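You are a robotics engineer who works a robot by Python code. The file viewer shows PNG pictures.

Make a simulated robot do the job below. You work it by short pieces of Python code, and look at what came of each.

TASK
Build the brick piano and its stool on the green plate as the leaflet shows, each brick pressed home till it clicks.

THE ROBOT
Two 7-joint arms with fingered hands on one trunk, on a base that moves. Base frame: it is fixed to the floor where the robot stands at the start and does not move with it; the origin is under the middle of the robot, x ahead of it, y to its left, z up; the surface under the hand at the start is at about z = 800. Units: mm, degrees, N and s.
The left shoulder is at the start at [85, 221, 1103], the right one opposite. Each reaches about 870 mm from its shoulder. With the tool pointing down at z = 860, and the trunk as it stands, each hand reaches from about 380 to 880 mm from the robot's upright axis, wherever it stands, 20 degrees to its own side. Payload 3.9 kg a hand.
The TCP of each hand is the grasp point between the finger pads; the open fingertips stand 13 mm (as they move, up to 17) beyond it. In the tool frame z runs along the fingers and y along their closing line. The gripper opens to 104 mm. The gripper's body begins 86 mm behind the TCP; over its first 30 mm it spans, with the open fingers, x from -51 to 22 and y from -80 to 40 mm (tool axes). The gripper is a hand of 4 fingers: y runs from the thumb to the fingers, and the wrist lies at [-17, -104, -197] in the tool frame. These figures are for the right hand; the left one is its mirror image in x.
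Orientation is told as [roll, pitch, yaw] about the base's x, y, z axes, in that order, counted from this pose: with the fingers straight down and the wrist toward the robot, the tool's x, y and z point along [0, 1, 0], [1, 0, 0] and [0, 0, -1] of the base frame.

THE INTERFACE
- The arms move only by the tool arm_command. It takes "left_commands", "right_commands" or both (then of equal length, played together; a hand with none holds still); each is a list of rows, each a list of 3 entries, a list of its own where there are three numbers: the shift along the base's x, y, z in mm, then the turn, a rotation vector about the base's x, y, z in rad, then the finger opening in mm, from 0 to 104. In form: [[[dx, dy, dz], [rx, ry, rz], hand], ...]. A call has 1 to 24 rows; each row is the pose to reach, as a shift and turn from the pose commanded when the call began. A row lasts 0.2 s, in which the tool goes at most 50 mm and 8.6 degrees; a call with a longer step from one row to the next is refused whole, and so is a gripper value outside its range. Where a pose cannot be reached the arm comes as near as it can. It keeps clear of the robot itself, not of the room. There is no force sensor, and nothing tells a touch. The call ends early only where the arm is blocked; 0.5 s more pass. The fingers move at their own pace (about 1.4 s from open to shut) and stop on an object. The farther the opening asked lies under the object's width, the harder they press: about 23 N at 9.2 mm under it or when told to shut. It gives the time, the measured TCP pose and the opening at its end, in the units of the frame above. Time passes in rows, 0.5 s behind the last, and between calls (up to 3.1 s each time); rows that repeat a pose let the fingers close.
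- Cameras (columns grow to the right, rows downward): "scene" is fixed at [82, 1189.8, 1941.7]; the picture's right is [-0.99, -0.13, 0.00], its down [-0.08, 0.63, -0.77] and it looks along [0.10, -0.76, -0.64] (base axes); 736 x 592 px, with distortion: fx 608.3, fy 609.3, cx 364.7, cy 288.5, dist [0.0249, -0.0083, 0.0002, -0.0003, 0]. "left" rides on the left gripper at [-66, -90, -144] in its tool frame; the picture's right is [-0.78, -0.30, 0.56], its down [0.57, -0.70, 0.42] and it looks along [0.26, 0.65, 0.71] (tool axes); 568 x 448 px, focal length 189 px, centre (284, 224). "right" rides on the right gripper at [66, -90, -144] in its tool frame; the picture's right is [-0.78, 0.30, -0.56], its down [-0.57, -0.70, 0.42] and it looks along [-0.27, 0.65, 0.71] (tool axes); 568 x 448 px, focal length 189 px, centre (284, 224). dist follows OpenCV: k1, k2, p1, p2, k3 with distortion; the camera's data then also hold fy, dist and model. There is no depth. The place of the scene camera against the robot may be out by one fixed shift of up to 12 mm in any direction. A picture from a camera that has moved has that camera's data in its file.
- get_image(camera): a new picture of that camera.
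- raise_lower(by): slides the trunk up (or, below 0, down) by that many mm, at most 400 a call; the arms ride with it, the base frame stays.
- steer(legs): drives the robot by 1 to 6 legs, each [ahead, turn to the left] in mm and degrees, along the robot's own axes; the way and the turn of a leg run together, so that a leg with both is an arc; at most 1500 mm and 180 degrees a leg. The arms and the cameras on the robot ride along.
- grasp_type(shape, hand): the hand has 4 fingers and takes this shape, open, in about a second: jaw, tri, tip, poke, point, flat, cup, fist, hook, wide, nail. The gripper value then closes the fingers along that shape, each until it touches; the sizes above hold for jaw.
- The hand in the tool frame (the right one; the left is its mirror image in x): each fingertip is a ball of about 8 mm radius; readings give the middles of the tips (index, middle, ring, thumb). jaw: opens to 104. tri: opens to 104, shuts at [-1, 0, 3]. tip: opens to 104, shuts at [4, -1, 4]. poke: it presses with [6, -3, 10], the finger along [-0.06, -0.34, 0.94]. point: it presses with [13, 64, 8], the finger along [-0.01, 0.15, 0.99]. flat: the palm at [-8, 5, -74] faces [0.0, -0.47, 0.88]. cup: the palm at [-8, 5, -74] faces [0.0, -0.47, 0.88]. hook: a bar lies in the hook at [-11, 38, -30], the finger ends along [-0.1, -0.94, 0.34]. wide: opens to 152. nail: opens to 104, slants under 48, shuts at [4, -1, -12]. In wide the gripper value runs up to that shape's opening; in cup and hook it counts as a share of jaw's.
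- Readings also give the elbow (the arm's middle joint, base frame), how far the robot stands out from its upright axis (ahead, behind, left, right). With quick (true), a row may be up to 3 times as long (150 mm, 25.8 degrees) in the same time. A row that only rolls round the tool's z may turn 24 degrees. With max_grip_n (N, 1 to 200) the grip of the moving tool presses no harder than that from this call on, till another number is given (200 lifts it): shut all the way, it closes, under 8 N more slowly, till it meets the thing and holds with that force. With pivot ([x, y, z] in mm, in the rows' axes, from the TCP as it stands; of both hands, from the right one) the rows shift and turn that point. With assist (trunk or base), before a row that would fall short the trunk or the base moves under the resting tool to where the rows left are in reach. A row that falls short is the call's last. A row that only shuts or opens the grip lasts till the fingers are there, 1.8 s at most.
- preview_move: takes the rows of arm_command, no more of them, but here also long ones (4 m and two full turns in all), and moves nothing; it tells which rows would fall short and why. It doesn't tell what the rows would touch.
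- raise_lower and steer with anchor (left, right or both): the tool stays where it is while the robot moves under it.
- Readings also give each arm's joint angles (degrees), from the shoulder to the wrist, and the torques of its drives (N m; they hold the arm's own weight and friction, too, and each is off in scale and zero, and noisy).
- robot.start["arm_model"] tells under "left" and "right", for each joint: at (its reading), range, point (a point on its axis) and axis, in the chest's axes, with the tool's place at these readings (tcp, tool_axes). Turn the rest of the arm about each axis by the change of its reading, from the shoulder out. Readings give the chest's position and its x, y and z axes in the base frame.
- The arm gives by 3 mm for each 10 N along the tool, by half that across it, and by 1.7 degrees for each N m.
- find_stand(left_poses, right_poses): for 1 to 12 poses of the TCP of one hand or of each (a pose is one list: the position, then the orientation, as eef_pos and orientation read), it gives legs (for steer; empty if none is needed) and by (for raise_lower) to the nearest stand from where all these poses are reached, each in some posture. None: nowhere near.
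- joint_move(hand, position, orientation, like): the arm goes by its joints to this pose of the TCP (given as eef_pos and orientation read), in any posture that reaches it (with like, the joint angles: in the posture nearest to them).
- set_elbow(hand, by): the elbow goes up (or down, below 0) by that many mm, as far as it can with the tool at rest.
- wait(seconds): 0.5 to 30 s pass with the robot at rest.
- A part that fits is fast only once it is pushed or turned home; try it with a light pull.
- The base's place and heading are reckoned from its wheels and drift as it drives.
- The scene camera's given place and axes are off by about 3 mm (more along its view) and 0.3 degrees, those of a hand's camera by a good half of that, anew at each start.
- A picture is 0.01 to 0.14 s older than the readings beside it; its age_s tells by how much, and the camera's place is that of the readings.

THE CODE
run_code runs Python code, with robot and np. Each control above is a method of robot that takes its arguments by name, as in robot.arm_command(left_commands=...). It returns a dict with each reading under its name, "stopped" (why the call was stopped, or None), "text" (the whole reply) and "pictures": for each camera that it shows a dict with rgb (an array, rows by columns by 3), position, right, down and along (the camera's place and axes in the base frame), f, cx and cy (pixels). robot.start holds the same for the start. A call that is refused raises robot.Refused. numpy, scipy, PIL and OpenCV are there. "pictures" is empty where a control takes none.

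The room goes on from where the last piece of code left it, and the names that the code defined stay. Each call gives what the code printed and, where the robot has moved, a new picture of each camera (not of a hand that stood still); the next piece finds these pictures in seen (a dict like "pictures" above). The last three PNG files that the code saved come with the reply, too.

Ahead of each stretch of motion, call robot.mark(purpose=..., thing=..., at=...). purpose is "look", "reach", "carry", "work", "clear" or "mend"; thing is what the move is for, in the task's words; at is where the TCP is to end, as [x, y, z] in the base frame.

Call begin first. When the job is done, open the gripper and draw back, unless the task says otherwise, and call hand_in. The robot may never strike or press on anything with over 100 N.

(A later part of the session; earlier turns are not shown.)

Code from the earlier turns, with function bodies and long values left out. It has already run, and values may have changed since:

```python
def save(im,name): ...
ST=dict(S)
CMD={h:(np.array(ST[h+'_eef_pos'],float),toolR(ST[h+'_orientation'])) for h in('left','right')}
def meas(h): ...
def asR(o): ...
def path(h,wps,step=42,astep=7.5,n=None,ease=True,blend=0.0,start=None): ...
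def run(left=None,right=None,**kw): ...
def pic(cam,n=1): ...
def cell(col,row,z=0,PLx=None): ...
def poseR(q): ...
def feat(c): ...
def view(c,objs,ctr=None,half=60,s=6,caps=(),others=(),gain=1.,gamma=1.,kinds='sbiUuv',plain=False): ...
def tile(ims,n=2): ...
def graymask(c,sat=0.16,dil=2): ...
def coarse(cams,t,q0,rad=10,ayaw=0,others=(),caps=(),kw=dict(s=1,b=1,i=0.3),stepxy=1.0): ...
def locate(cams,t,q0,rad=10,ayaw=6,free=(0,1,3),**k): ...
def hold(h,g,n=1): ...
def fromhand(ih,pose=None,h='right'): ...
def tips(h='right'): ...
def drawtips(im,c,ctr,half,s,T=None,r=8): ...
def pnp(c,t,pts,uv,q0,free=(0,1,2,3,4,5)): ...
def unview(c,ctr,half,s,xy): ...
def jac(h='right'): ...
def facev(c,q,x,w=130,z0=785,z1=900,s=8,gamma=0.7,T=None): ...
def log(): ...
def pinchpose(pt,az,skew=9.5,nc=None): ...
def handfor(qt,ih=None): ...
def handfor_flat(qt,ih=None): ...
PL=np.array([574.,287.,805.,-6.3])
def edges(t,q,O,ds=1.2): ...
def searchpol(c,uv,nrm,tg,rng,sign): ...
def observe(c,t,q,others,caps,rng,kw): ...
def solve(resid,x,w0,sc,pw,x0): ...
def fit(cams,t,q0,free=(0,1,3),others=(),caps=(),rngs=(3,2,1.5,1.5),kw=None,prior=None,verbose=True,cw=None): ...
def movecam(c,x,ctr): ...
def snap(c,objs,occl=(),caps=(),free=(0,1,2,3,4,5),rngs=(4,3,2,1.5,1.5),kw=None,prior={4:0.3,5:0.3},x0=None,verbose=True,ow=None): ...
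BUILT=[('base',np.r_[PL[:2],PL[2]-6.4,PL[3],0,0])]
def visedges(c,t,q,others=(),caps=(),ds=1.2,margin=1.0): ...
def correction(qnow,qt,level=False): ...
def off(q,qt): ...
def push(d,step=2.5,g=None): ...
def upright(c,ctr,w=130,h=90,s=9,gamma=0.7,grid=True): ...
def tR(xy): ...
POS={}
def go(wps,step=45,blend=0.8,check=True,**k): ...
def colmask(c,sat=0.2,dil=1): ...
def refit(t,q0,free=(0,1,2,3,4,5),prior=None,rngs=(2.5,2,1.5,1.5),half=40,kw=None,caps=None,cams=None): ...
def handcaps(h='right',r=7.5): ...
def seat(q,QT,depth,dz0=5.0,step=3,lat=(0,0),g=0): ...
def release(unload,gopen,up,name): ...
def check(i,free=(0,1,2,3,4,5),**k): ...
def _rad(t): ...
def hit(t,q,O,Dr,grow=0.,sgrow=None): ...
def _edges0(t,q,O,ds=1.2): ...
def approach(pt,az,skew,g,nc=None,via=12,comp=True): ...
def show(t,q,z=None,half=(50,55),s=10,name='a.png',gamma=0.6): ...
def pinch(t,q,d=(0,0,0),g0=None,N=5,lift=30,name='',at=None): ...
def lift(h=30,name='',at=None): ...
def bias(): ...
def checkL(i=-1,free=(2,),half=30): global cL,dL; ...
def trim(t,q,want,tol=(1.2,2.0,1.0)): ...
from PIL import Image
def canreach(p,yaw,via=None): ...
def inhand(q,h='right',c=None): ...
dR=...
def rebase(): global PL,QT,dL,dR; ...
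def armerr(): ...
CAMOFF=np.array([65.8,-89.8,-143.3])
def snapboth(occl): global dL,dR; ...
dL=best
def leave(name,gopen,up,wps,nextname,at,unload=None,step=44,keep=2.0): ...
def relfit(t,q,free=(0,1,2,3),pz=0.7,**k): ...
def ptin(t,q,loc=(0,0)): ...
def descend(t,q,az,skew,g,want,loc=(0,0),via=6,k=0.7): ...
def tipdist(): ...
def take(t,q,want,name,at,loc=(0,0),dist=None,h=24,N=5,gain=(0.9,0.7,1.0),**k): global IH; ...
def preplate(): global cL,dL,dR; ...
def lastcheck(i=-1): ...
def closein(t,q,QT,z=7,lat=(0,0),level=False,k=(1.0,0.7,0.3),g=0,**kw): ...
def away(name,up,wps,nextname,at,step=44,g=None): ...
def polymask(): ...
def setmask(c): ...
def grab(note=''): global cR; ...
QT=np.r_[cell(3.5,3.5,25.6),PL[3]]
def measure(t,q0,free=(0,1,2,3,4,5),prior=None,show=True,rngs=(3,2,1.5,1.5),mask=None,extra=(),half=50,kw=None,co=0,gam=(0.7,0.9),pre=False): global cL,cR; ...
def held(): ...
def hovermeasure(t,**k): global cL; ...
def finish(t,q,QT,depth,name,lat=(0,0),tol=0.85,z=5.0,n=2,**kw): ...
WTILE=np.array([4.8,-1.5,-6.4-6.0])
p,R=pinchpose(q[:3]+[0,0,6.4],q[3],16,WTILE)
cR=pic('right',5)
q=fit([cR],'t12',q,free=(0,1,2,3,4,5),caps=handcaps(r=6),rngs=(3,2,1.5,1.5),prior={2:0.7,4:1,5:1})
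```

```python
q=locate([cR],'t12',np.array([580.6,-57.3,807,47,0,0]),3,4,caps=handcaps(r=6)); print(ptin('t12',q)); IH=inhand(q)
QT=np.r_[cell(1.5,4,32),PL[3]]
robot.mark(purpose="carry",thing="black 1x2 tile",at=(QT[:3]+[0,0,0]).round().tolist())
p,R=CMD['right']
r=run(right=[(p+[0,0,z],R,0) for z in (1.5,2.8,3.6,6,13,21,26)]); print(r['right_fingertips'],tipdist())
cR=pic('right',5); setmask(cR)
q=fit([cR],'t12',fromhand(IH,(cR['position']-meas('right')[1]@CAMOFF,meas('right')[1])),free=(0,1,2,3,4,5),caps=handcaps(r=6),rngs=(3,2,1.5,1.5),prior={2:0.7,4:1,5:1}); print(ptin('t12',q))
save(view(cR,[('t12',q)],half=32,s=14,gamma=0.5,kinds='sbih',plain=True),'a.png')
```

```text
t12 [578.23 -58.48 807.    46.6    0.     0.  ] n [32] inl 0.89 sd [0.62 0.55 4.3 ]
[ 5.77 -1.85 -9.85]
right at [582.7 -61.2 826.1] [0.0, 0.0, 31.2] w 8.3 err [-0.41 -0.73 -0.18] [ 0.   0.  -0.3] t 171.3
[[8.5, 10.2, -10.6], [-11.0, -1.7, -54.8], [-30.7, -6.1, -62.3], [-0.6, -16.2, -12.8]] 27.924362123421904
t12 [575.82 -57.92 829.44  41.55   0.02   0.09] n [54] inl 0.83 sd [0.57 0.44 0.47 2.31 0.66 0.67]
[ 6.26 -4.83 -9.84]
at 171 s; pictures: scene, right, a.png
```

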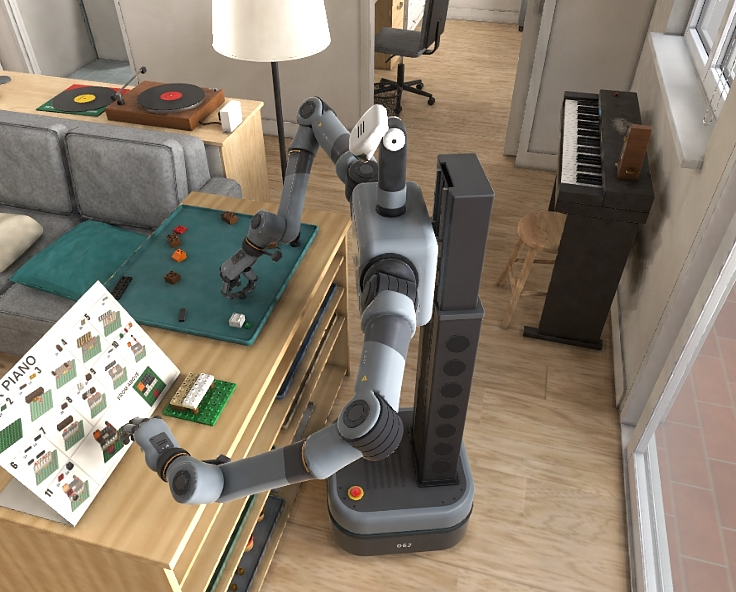

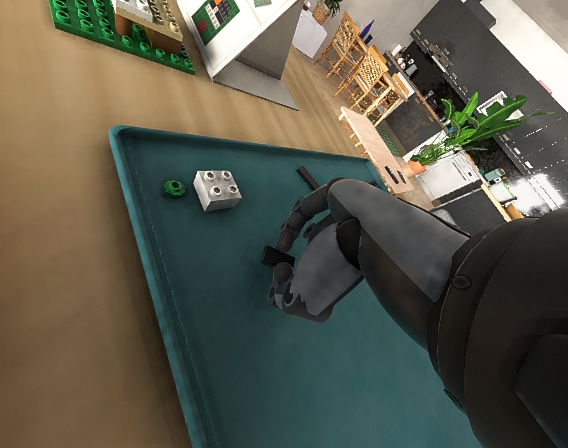

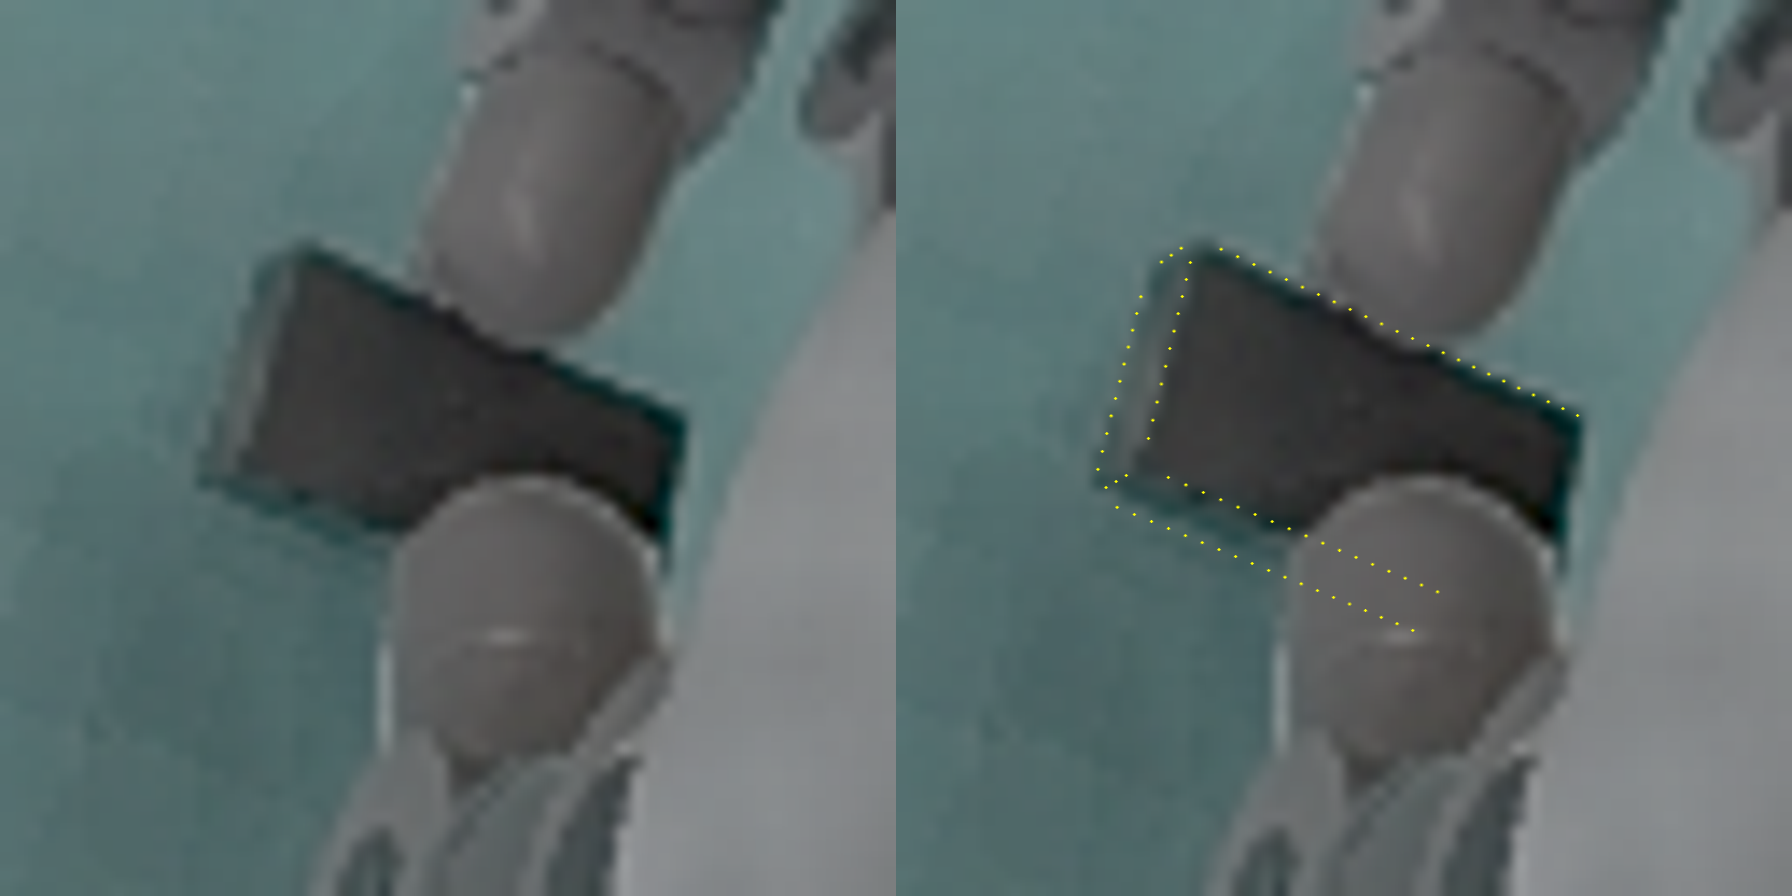

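```python
cands=[]
for pit in (-20,-10,0,10,20):
    for dz in (-3,0):
        q0=q.copy(); q0[5]=pit; q0[2]+=dz
        qf=fit([cR],'t12',q0,free=(0,1,2,3,4,5),caps=handcaps(r=8),rngs=(2,1.5,1.5,1.5),prior={2:2,4:8,5:10},verbose=False)
        print(qf,'inl %.2f'%fit.info['inl'],fit.info['n'],ptin('t12',qf)); cands.append(qf)
save(tile([view(cR,[('t12',cands[i])],half=28,s=11,gamma=0.5,kinds='sbih') for i in (0,3,5,8)]),'a.png')
cL=pic('left',5); Image.fromarray(upright(cL,meas('right')[0]+[0,0,10],110,80,9)).save('b.png')
```

```text
[578.97 -56.87 826.44  42.46   0.42 -19.35] inl 1.00 48 [ 5.06 -3.67 -6.47]
[576.94 -57.09 829.35  42.09   0.17 -20.7 ] inl 0.94 55 [ 5.94 -5.67 -9.33]
[578.53 -57.29 826.36  41.69   0.29 -10.05] inl 1.00 44 [ 5.15 -3.28 -6.66]
[576.26 -57.58 829.36  42.04   0.15 -10.13] inl 0.79 52 [ 6.09 -5.39 -9.66]
[578.14 -57.57 826.33  41.63   0.25  -0.42] inl 0.95 51 [ 5.32 -2.71 -6.73]
[575.96 -57.95 829.37  41.25  -0.48  -0.45] inl 0.85 51 [ 6.2  -4.79 -9.77]
[577.95 -57.88 826.46  41.42  -0.64   8.64] inl 0.92 46 [ 5.43 -2.06 -6.79]
[575.83 -58.02 829.36  41.27  -0.41   9.8 ] inl 0.91 46 [ 6.4  -3.82 -9.66]
[578.49 -58.02 826.45  40.9   -1.22  19.7 ] inl 0.70 49 [ 5.28 -0.5  -6.48]
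[575.99 -58.09 829.43  41.76  -0.41  18.4 ] inl 0.60 50 [ 6.43 -2.8  -9.5 ]
at 171 s; pictures: a.png, b.png
```

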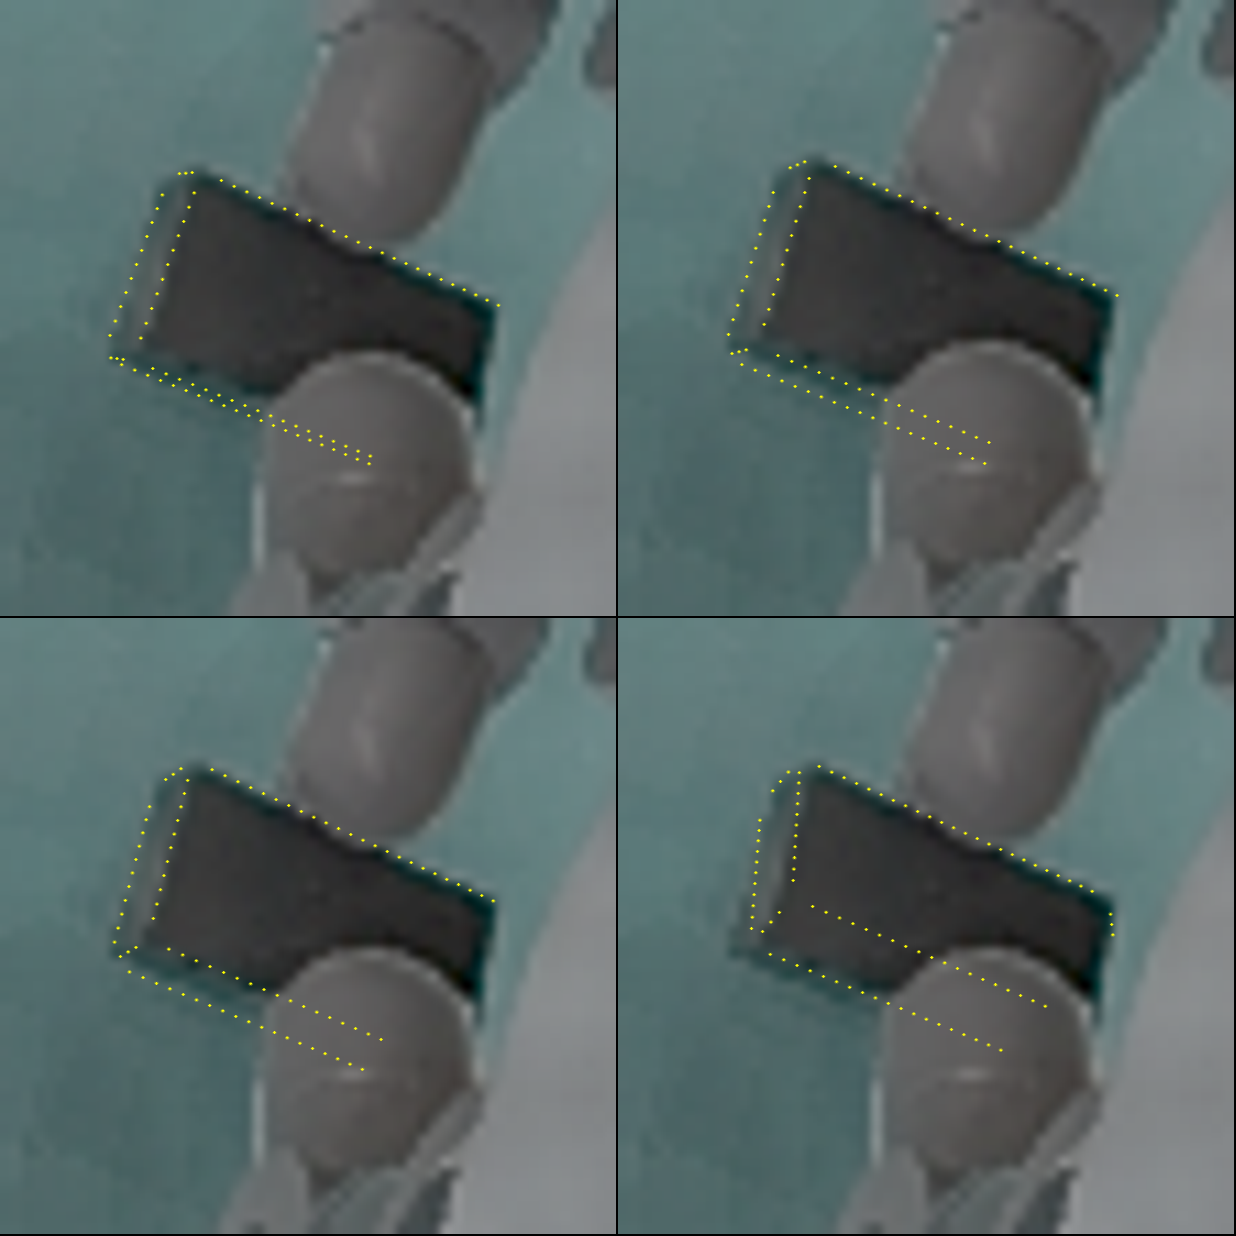

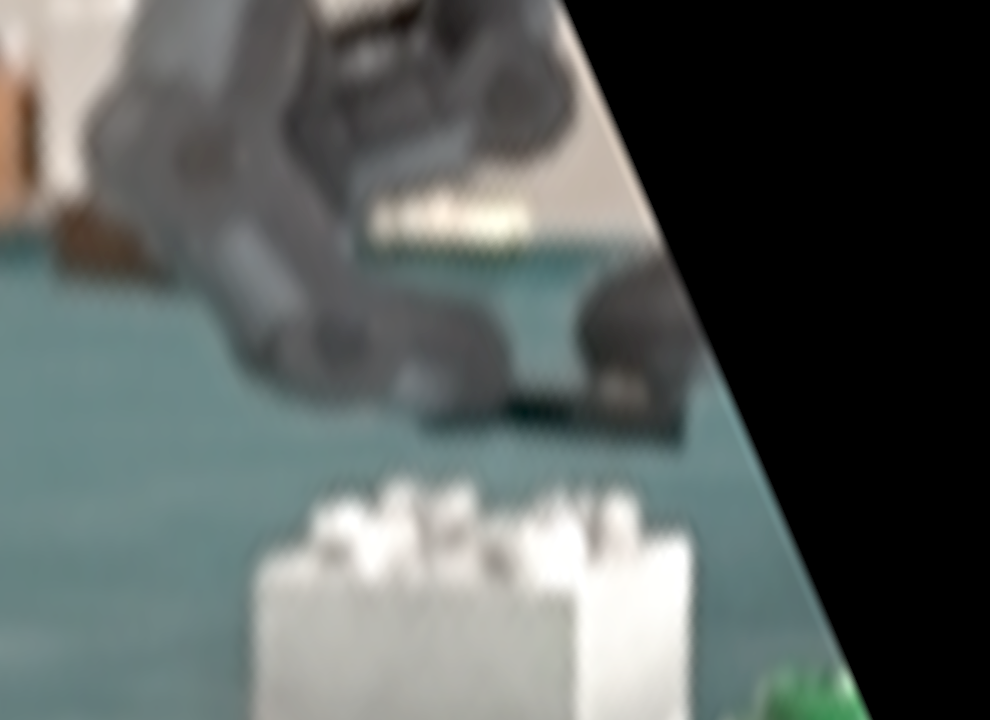

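```python
q=cands[2].copy(); q[5]=-7; IH=inhand(q)
p,R=handfor_flat(QT); p=p+[0.8,1.5,14]; print(p)
r=go([((583,-35,868),28,0),((585,130,880),0,0),(p+[0,-25,24],R,0),(p+[0,0,8],R,0),(p,R,0)],step=36)
_hc=handcaps
q=hovermeasure('t12',half=30,gam=(0.5,0.8),prior={4:5,5:10})
Image.fromarray(upright(dL,q[:3]+[0,0,3],80,55,12)).save('b.png')
```

```text
[593.47 316.15 850.64]
right at [592.3 315.8 853.2] [-0.2, -0.2, -18.7] w 7.5 err [-1.17 -0.35  2.56] [-0.25 -0.12  0.22] t 174.3
[[8.2, 8.9, -11.6], [-11.0, -1.7, -54.8], [-30.7, -6.1, -62.3], [-0.6, -16.2, -12.8]] [107.4, -2.0, -102.2, 73.2, 79.7, -82.5, 129.1]
snap [-2.08 -2.35  0.4  -0.09 -0.01  0.02] n 399 inl 0.95 sd [0.11 0.23 0.37 0.12 0.12 0.12]
snap [-0.9  -2.38  0.21  0.12 -0.02 -0.04] n 1041 inl 0.81 sd [0.17 0.32 0.16 0.09 0.08 0.09]
snap [-2.08 -2.39  0.34 -0.1  -0.02  0.01] n 403 inl 0.95 sd [0.11 0.22 0.37 0.12 0.12 0.12]
snap [-0.88 -2.44  0.18  0.12 -0.03 -0.04] n 1039 inl 0.82 sd [0.17 0.32 0.15 0.09 0.08 0.09]
t12 [589.39 321.11 853.95  -7.3   -1.47  -5.79] n [53, 71] inl 0.87 sd [0.36 0.39 0.29 1.76 1.32 1.94]
OFF rows -3.02 cols(left+) 0.21 z 16.95 yaw 1.13 tilt -1.5 -5.8
armerr [-0.68  0.37  2.18]
at 174 s; pictures: scene, right, a.png, b.png
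```

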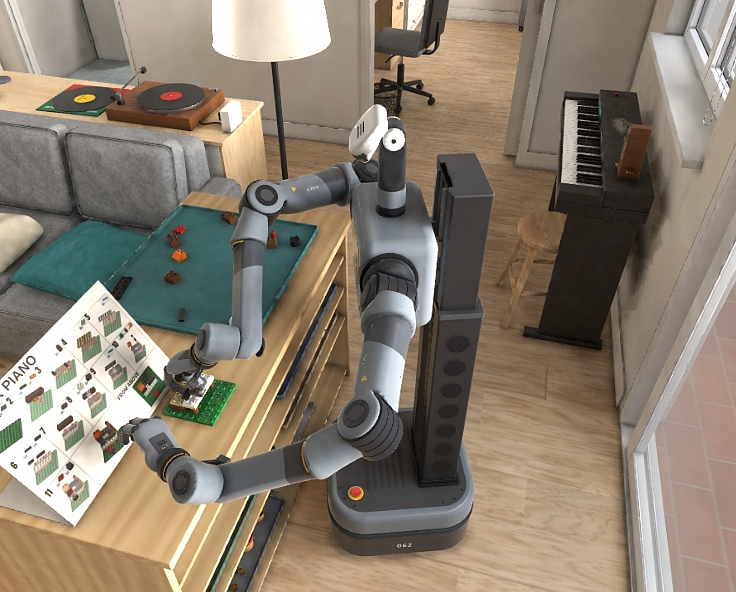

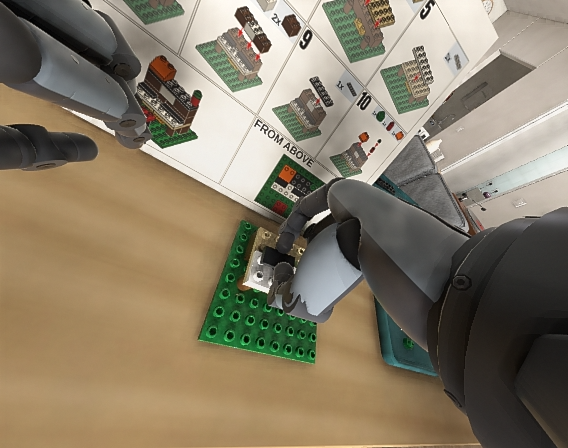

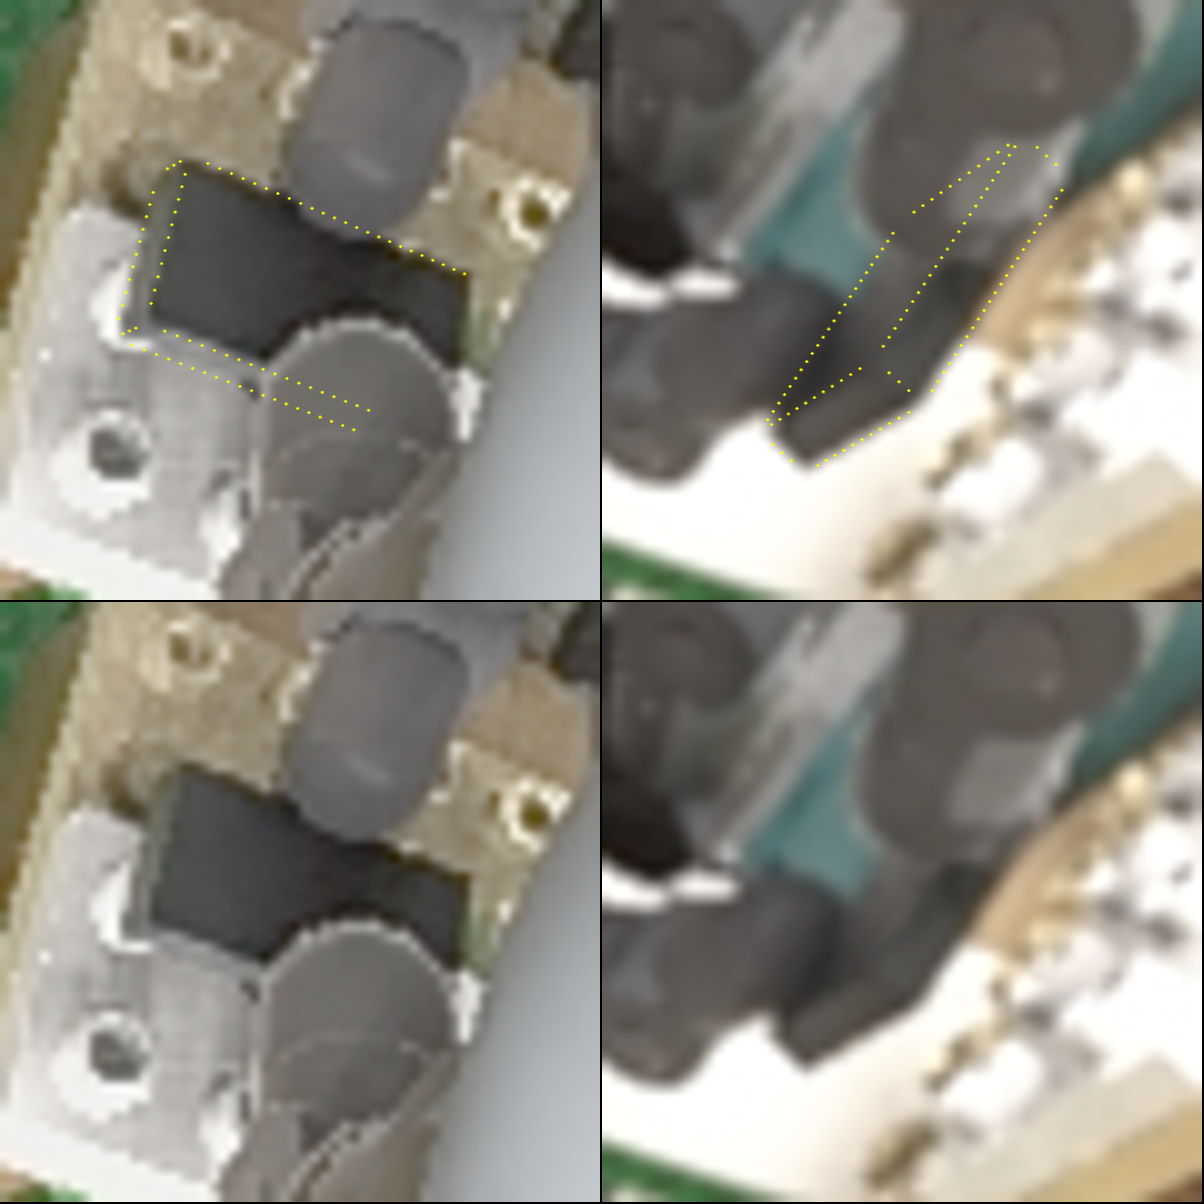

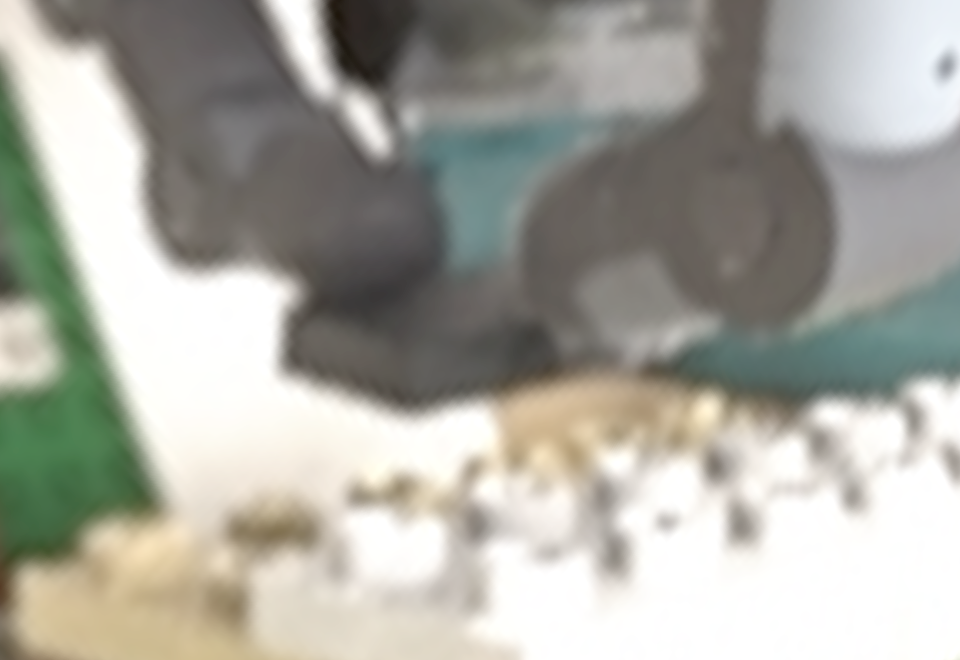

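```python
TK=dict(half=30,gam=(0.5,0.8),prior={4:5,5:10})
q,d=closein('t12',q,QT,z=7,level=True,k=(0.5,0.5,0.5),**TK)
Image.fromarray(upright(dL,q[:3]+[0,0,3],80,55,12)).save('b.png')
```

```text
right at [595.1 314.1 842.9] [0.3, 5.9, -19.8] w 7.5 err [-0.79 -1.58  1.6 ] [-0.   -0.07  0.17] t 175.4
snap [-2.12 -1.41 -0.07 -0.19 -0.02  0.02] n 516 inl 0.83 sd [0.1  0.2  0.35 0.11 0.12 0.12]
snap [-1.04 -2.4   0.27  0.09 -0.06 -0.03] n 974 inl 0.85 sd [0.17 0.32 0.15 0.09 0.08 0.09]
t12 [593.62 319.19 843.41  -8.48  -0.39   0.89] n [47, 67] inl 0.81 sd [0.34 0.37 0.31 1.84 1.3  2.04]
OFF rows 1.44 cols(left+) -1.07 z 6.41 yaw -0.05 tilt -0.4 0.9
armerr [-0.18 -1.16  1.49]
at 175 s; pictures: scene, right, a.png, b.png
```

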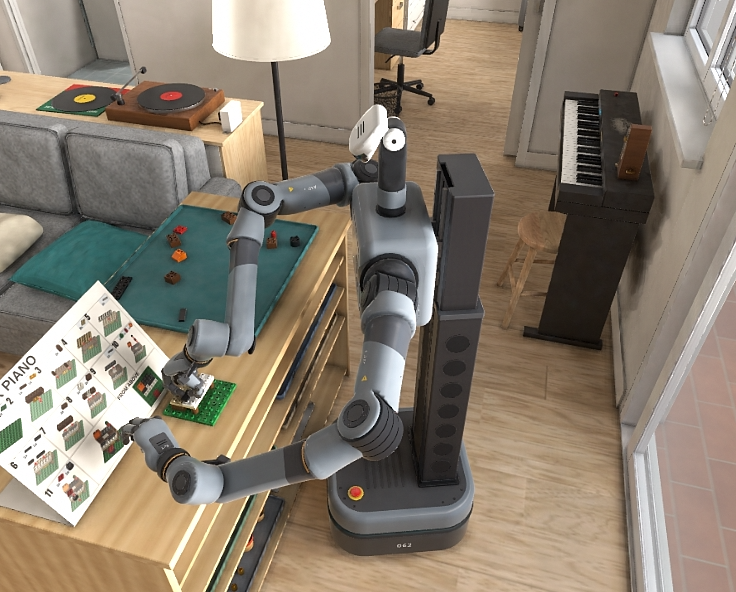

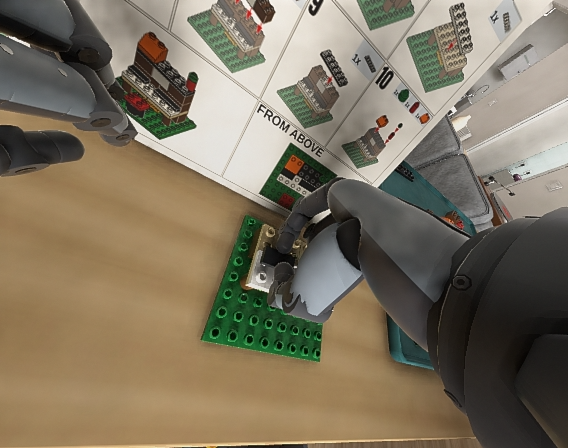

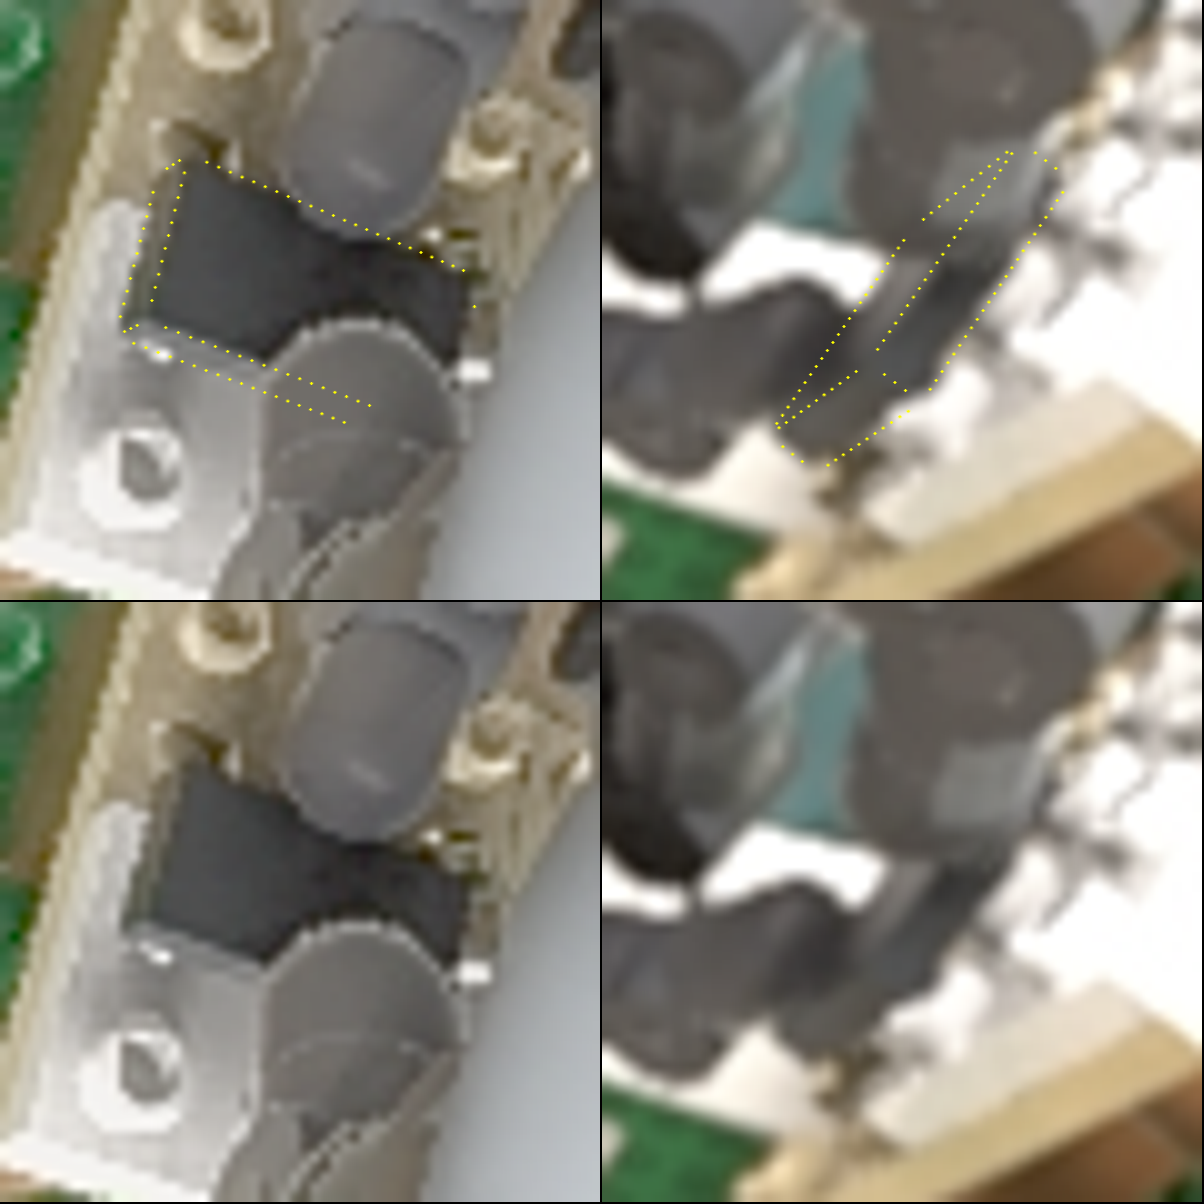

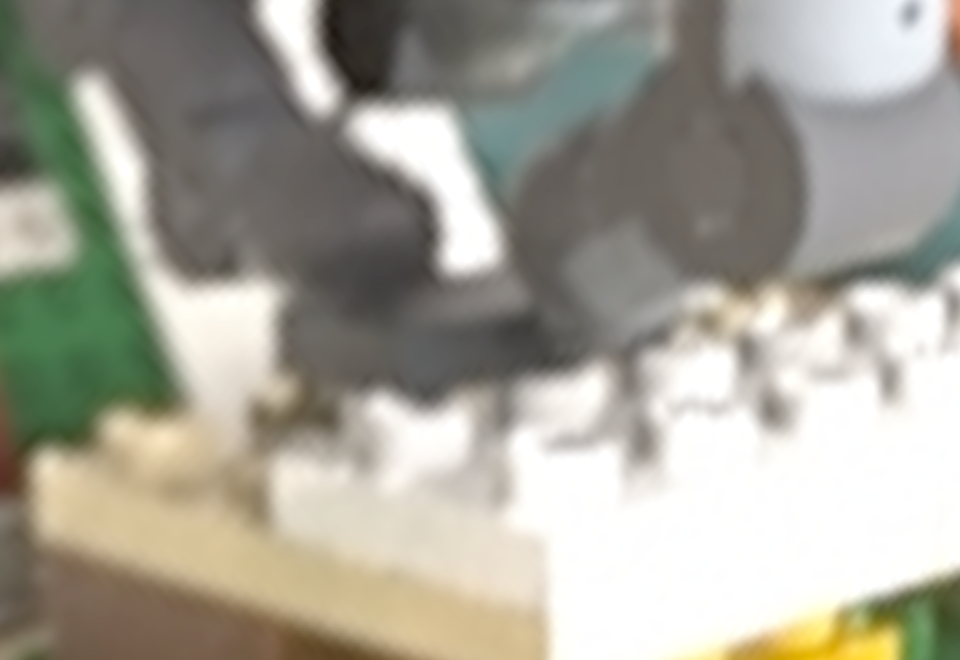

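```python
IH=inhand(q,c=dR) if False else IH
q[3]=QT[3]+0.5*(q[3]-QT[3])
q,d=closein('t12',q,QT,z=5.3,k=(0,0,0),**TK)
if np.hypot(d[0],d[1])<0.9:
    q[3]=QT[3]+0.5*(q[3]-QT[3])
    robot.mark(purpose="work",thing="black 1x2 tile",at=(meas('right')[0]-[0,0,5]).round().tolist())
    seat(q,QT,3.0,dz0=4.2,step=2.0)
    q=measure('t12',np.r_[QT+[0,0,2,0],0,0],**TK); off(q,QT)
Image.fromarray(upright(dL,q[:3]+[0,0,3],80,55,12)).save('b.png')
```

```text
right at [592.7 317.4 841.5] [0.3, 5.9, -19.7] w 7.5 err [-1.92  0.45  1.31] [-0.   -0.07  0.24] t 175.9
snap [-1.43 -1.28 -1.06 -0.15  0.03  0.01] n 507 inl 0.84 sd [0.1  0.2  0.34 0.11 0.12 0.12]
snap [-0.93 -2.45  0.17  0.11 -0.06 -0.  ] n 938 inl 0.81 sd [0.17 0.32 0.16 0.09 0.08 0.09]
t12 [592.16 320.68 841.88  -8.7   -0.52   1.96] n [50, 65] inl 0.87 sd [0.33 0.36 0.28 1.7  1.28 1.76]
OFF rows -0.21 cols(left+) 0.19 z 4.88 yaw -0.27 tilt -0.5 2.0
armerr [-0.94  0.11  1.46]
right at [595.3 317.5 836.3] [0.4, 5.7, -19.9] w 8.4 err [0.49 0.77 3.99] [ 0.02 -0.29 -0.11] t 177.2
[[8.2, 8.9, -11.6], [-11.0, -1.7, -54.8], [-30.7, -6.1, -62.3], [-0.6, -16.2, -12.8]] [12.66, 5.15, 5.53, -2.93, -0.77, -0.06, 0.0]
snap [-2.65 -3.24  0.44 -0.19 -0.01  0.03] n 492 inl 0.87 sd [0.1  0.2  0.33 0.11 0.12 0.12]
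snap [-1.62  0.1   0.51  0.04 -0.01 -0.05] n 946 inl 0.82 sd [0.17 0.31 0.15 0.09 0.08 0.09]
t12 [592.41 320.02 837.49  -9.88   0.29   0.3 ] n [45, 47] inl 0.89 sd [0.45 0.38 0.41 2.05 1.69 2.38]
OFF rows 0.13 cols(left+) -0.42 z 0.49 yaw -1.45 tilt 0.3 0.3
at 177 s; pictures: scene, right, a.png, b.png
```

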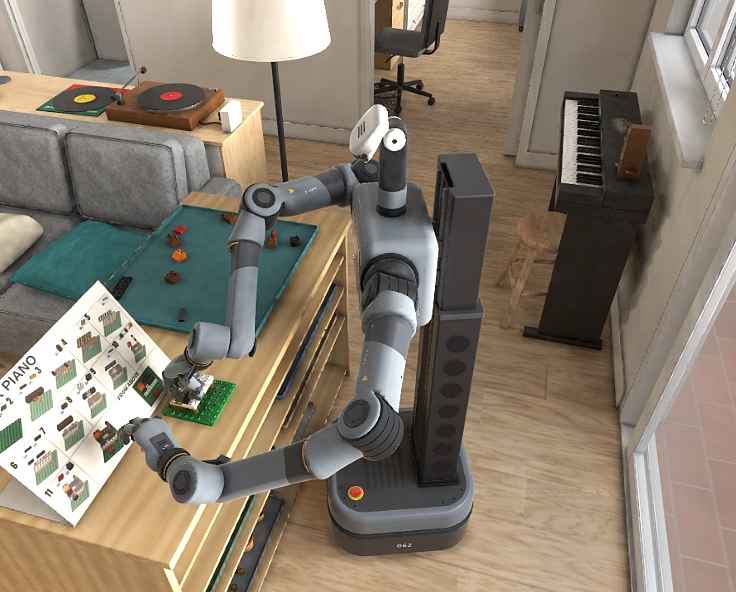

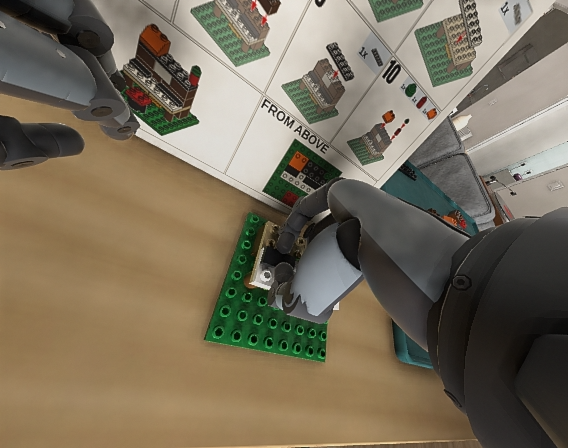

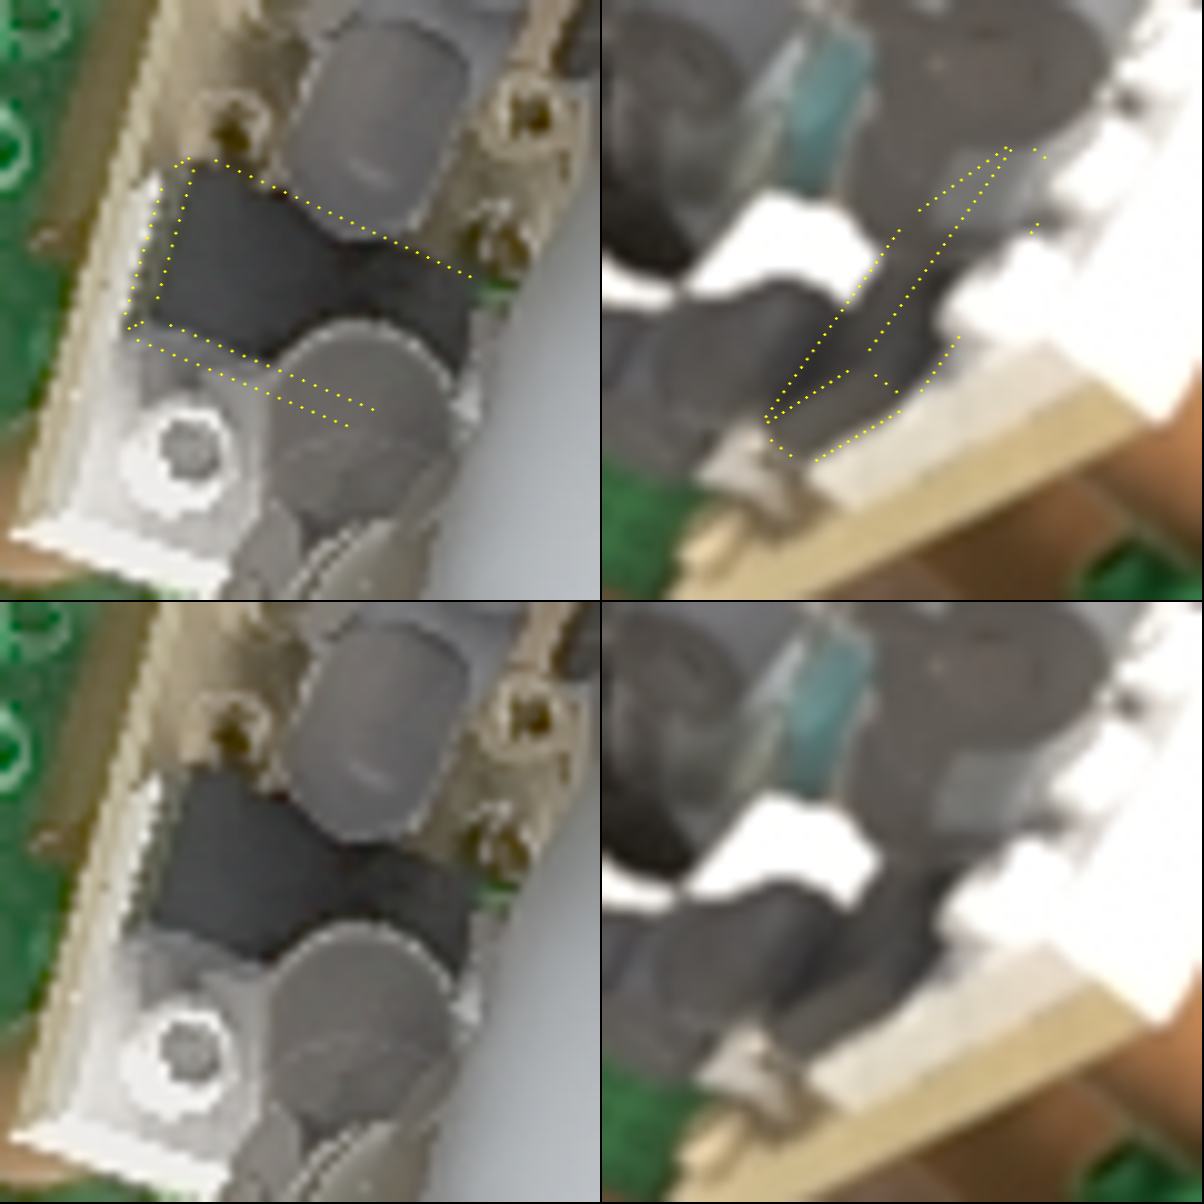

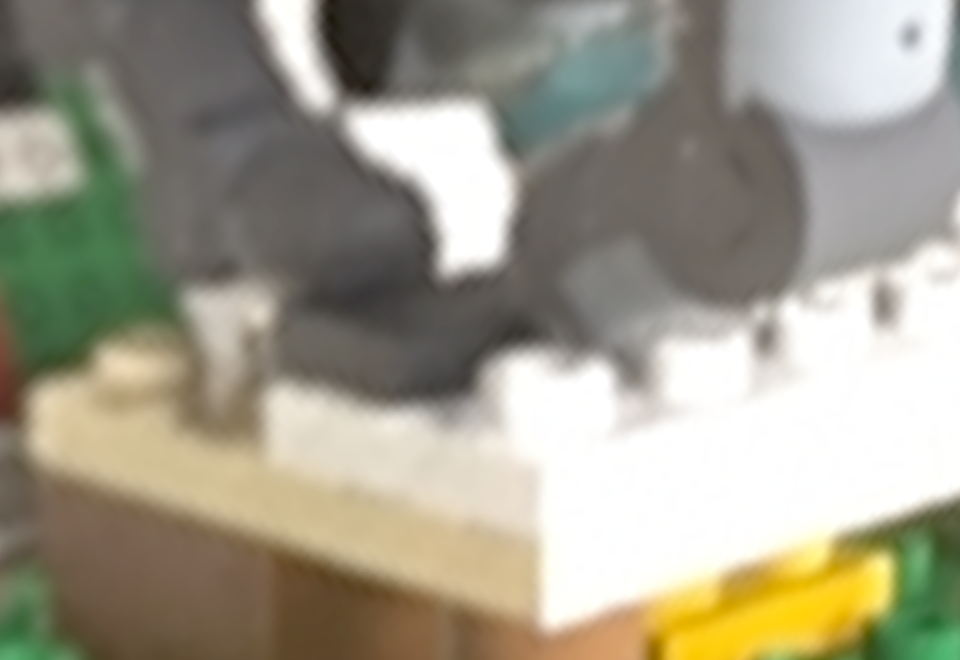

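```python
def toppress(name,P,yaw,depth,gopen,rise=5.5,ctr=(4.6,-1.1,-3.4),gp=0):
    """let go of a seated piece and press on the point P (plate frame) with the shut tips"""
    p,R=CMD['right']; pm=meas('right')[0]; R2=asR(yaw)
    b=-(0.5*(dR['x'][:3]+cR['position']-meas('right')[1]@CAMOFF-pm)+0.5*dR['x'][:3])*[1,1,0]
    b=-(np.array(dR['x'][:3])+(cR['position']-meas('right')[1]@CAMOFF-p))*[1,1,0]   # command = plate-frame place + b
    tgt=np.array(P)-R2@np.array(ctr)+b
    robot.mark(purpose="work",thing=name,at=tgt.round().tolist())
    up=np.r_[p[:2],pm[2]-0.5]
    pl=path('right',[(up,R,0)],step=10,ease=False); pl+=[(up,R,gopen)]
    hi=tgt+[0,0,rise]
    pl+=path('right',[(np.r_[up[:2],hi[2]],R,gopen)],step=10,ease=False,start=(up,R,gopen))
    pl+=path('right',[(hi,R2,gp)],n=3,ease=False,start=(pl[-1][0],R,gopen))
    pl+=path('right',[(tgt-[0,0,depth],R2,gp)],step=4,ease=False,start=(hi,R2,gp))
    r=run(right=pl); print(r['right_fingertips'],ST['right_joint torques'])
toppress("black 1x2 tile",QT[:3]+[0,0,6.9],-19,8.5,15,rise=4)
q=measure('t12',np.r_[QT,0,0],**TK); off(q,QT)
print((tips()[[0,3]]+dR['x'][:3]-QT[:3])@poseR(np.r_[PL,0,0]))
Image.fromarray(upright(dL,q[:3]+[0,0,3],80,55,12)).save('b.png')
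```

```text
right at [592.8 318.6 838.5] [0.6, -0.1, -19.2] w 0.0 err [-0.71  0.4   6.5 ] [ 0.53 -0.29 -0.2 ] t 180.1
[[7.0, 1.8, -12.9], [-11.5, -3.2, -52.1], [-30.3, -6.6, -58.9], [-0.1, -7.7, -15.0]] [9.98, 4.51, 4.54, -0.84, 0.47, -0.07, -0.11]
snap [-0.94 -2.22 -1.87 -0.11 -0.02 -0.01] n 379 inl 0.96 sd [0.11 0.21 0.32 0.11 0.12 0.12]
snap [-1.65  0.05  0.54  0.02  0.02 -0.06] n 948 inl 0.81 sd [0.17 0.32 0.16 0.09 0.08 0.09]
t12 [592.48 320.09 837.14  -9.45   0.71   1.22] n [45, 52] inl 0.80 sd [0.75 0.41 0.57 3.33 2.14 2.3 ]
OFF rows 0.19 cols(left+) -0.35 z 0.14 yaw -1.02 tilt 0.7 1.2
[[ 3.14  2.31 12.6 ]
 [-7.52 -2.91 14.61]]
at 180 s; pictures: scene, right, a.png, b.png
```

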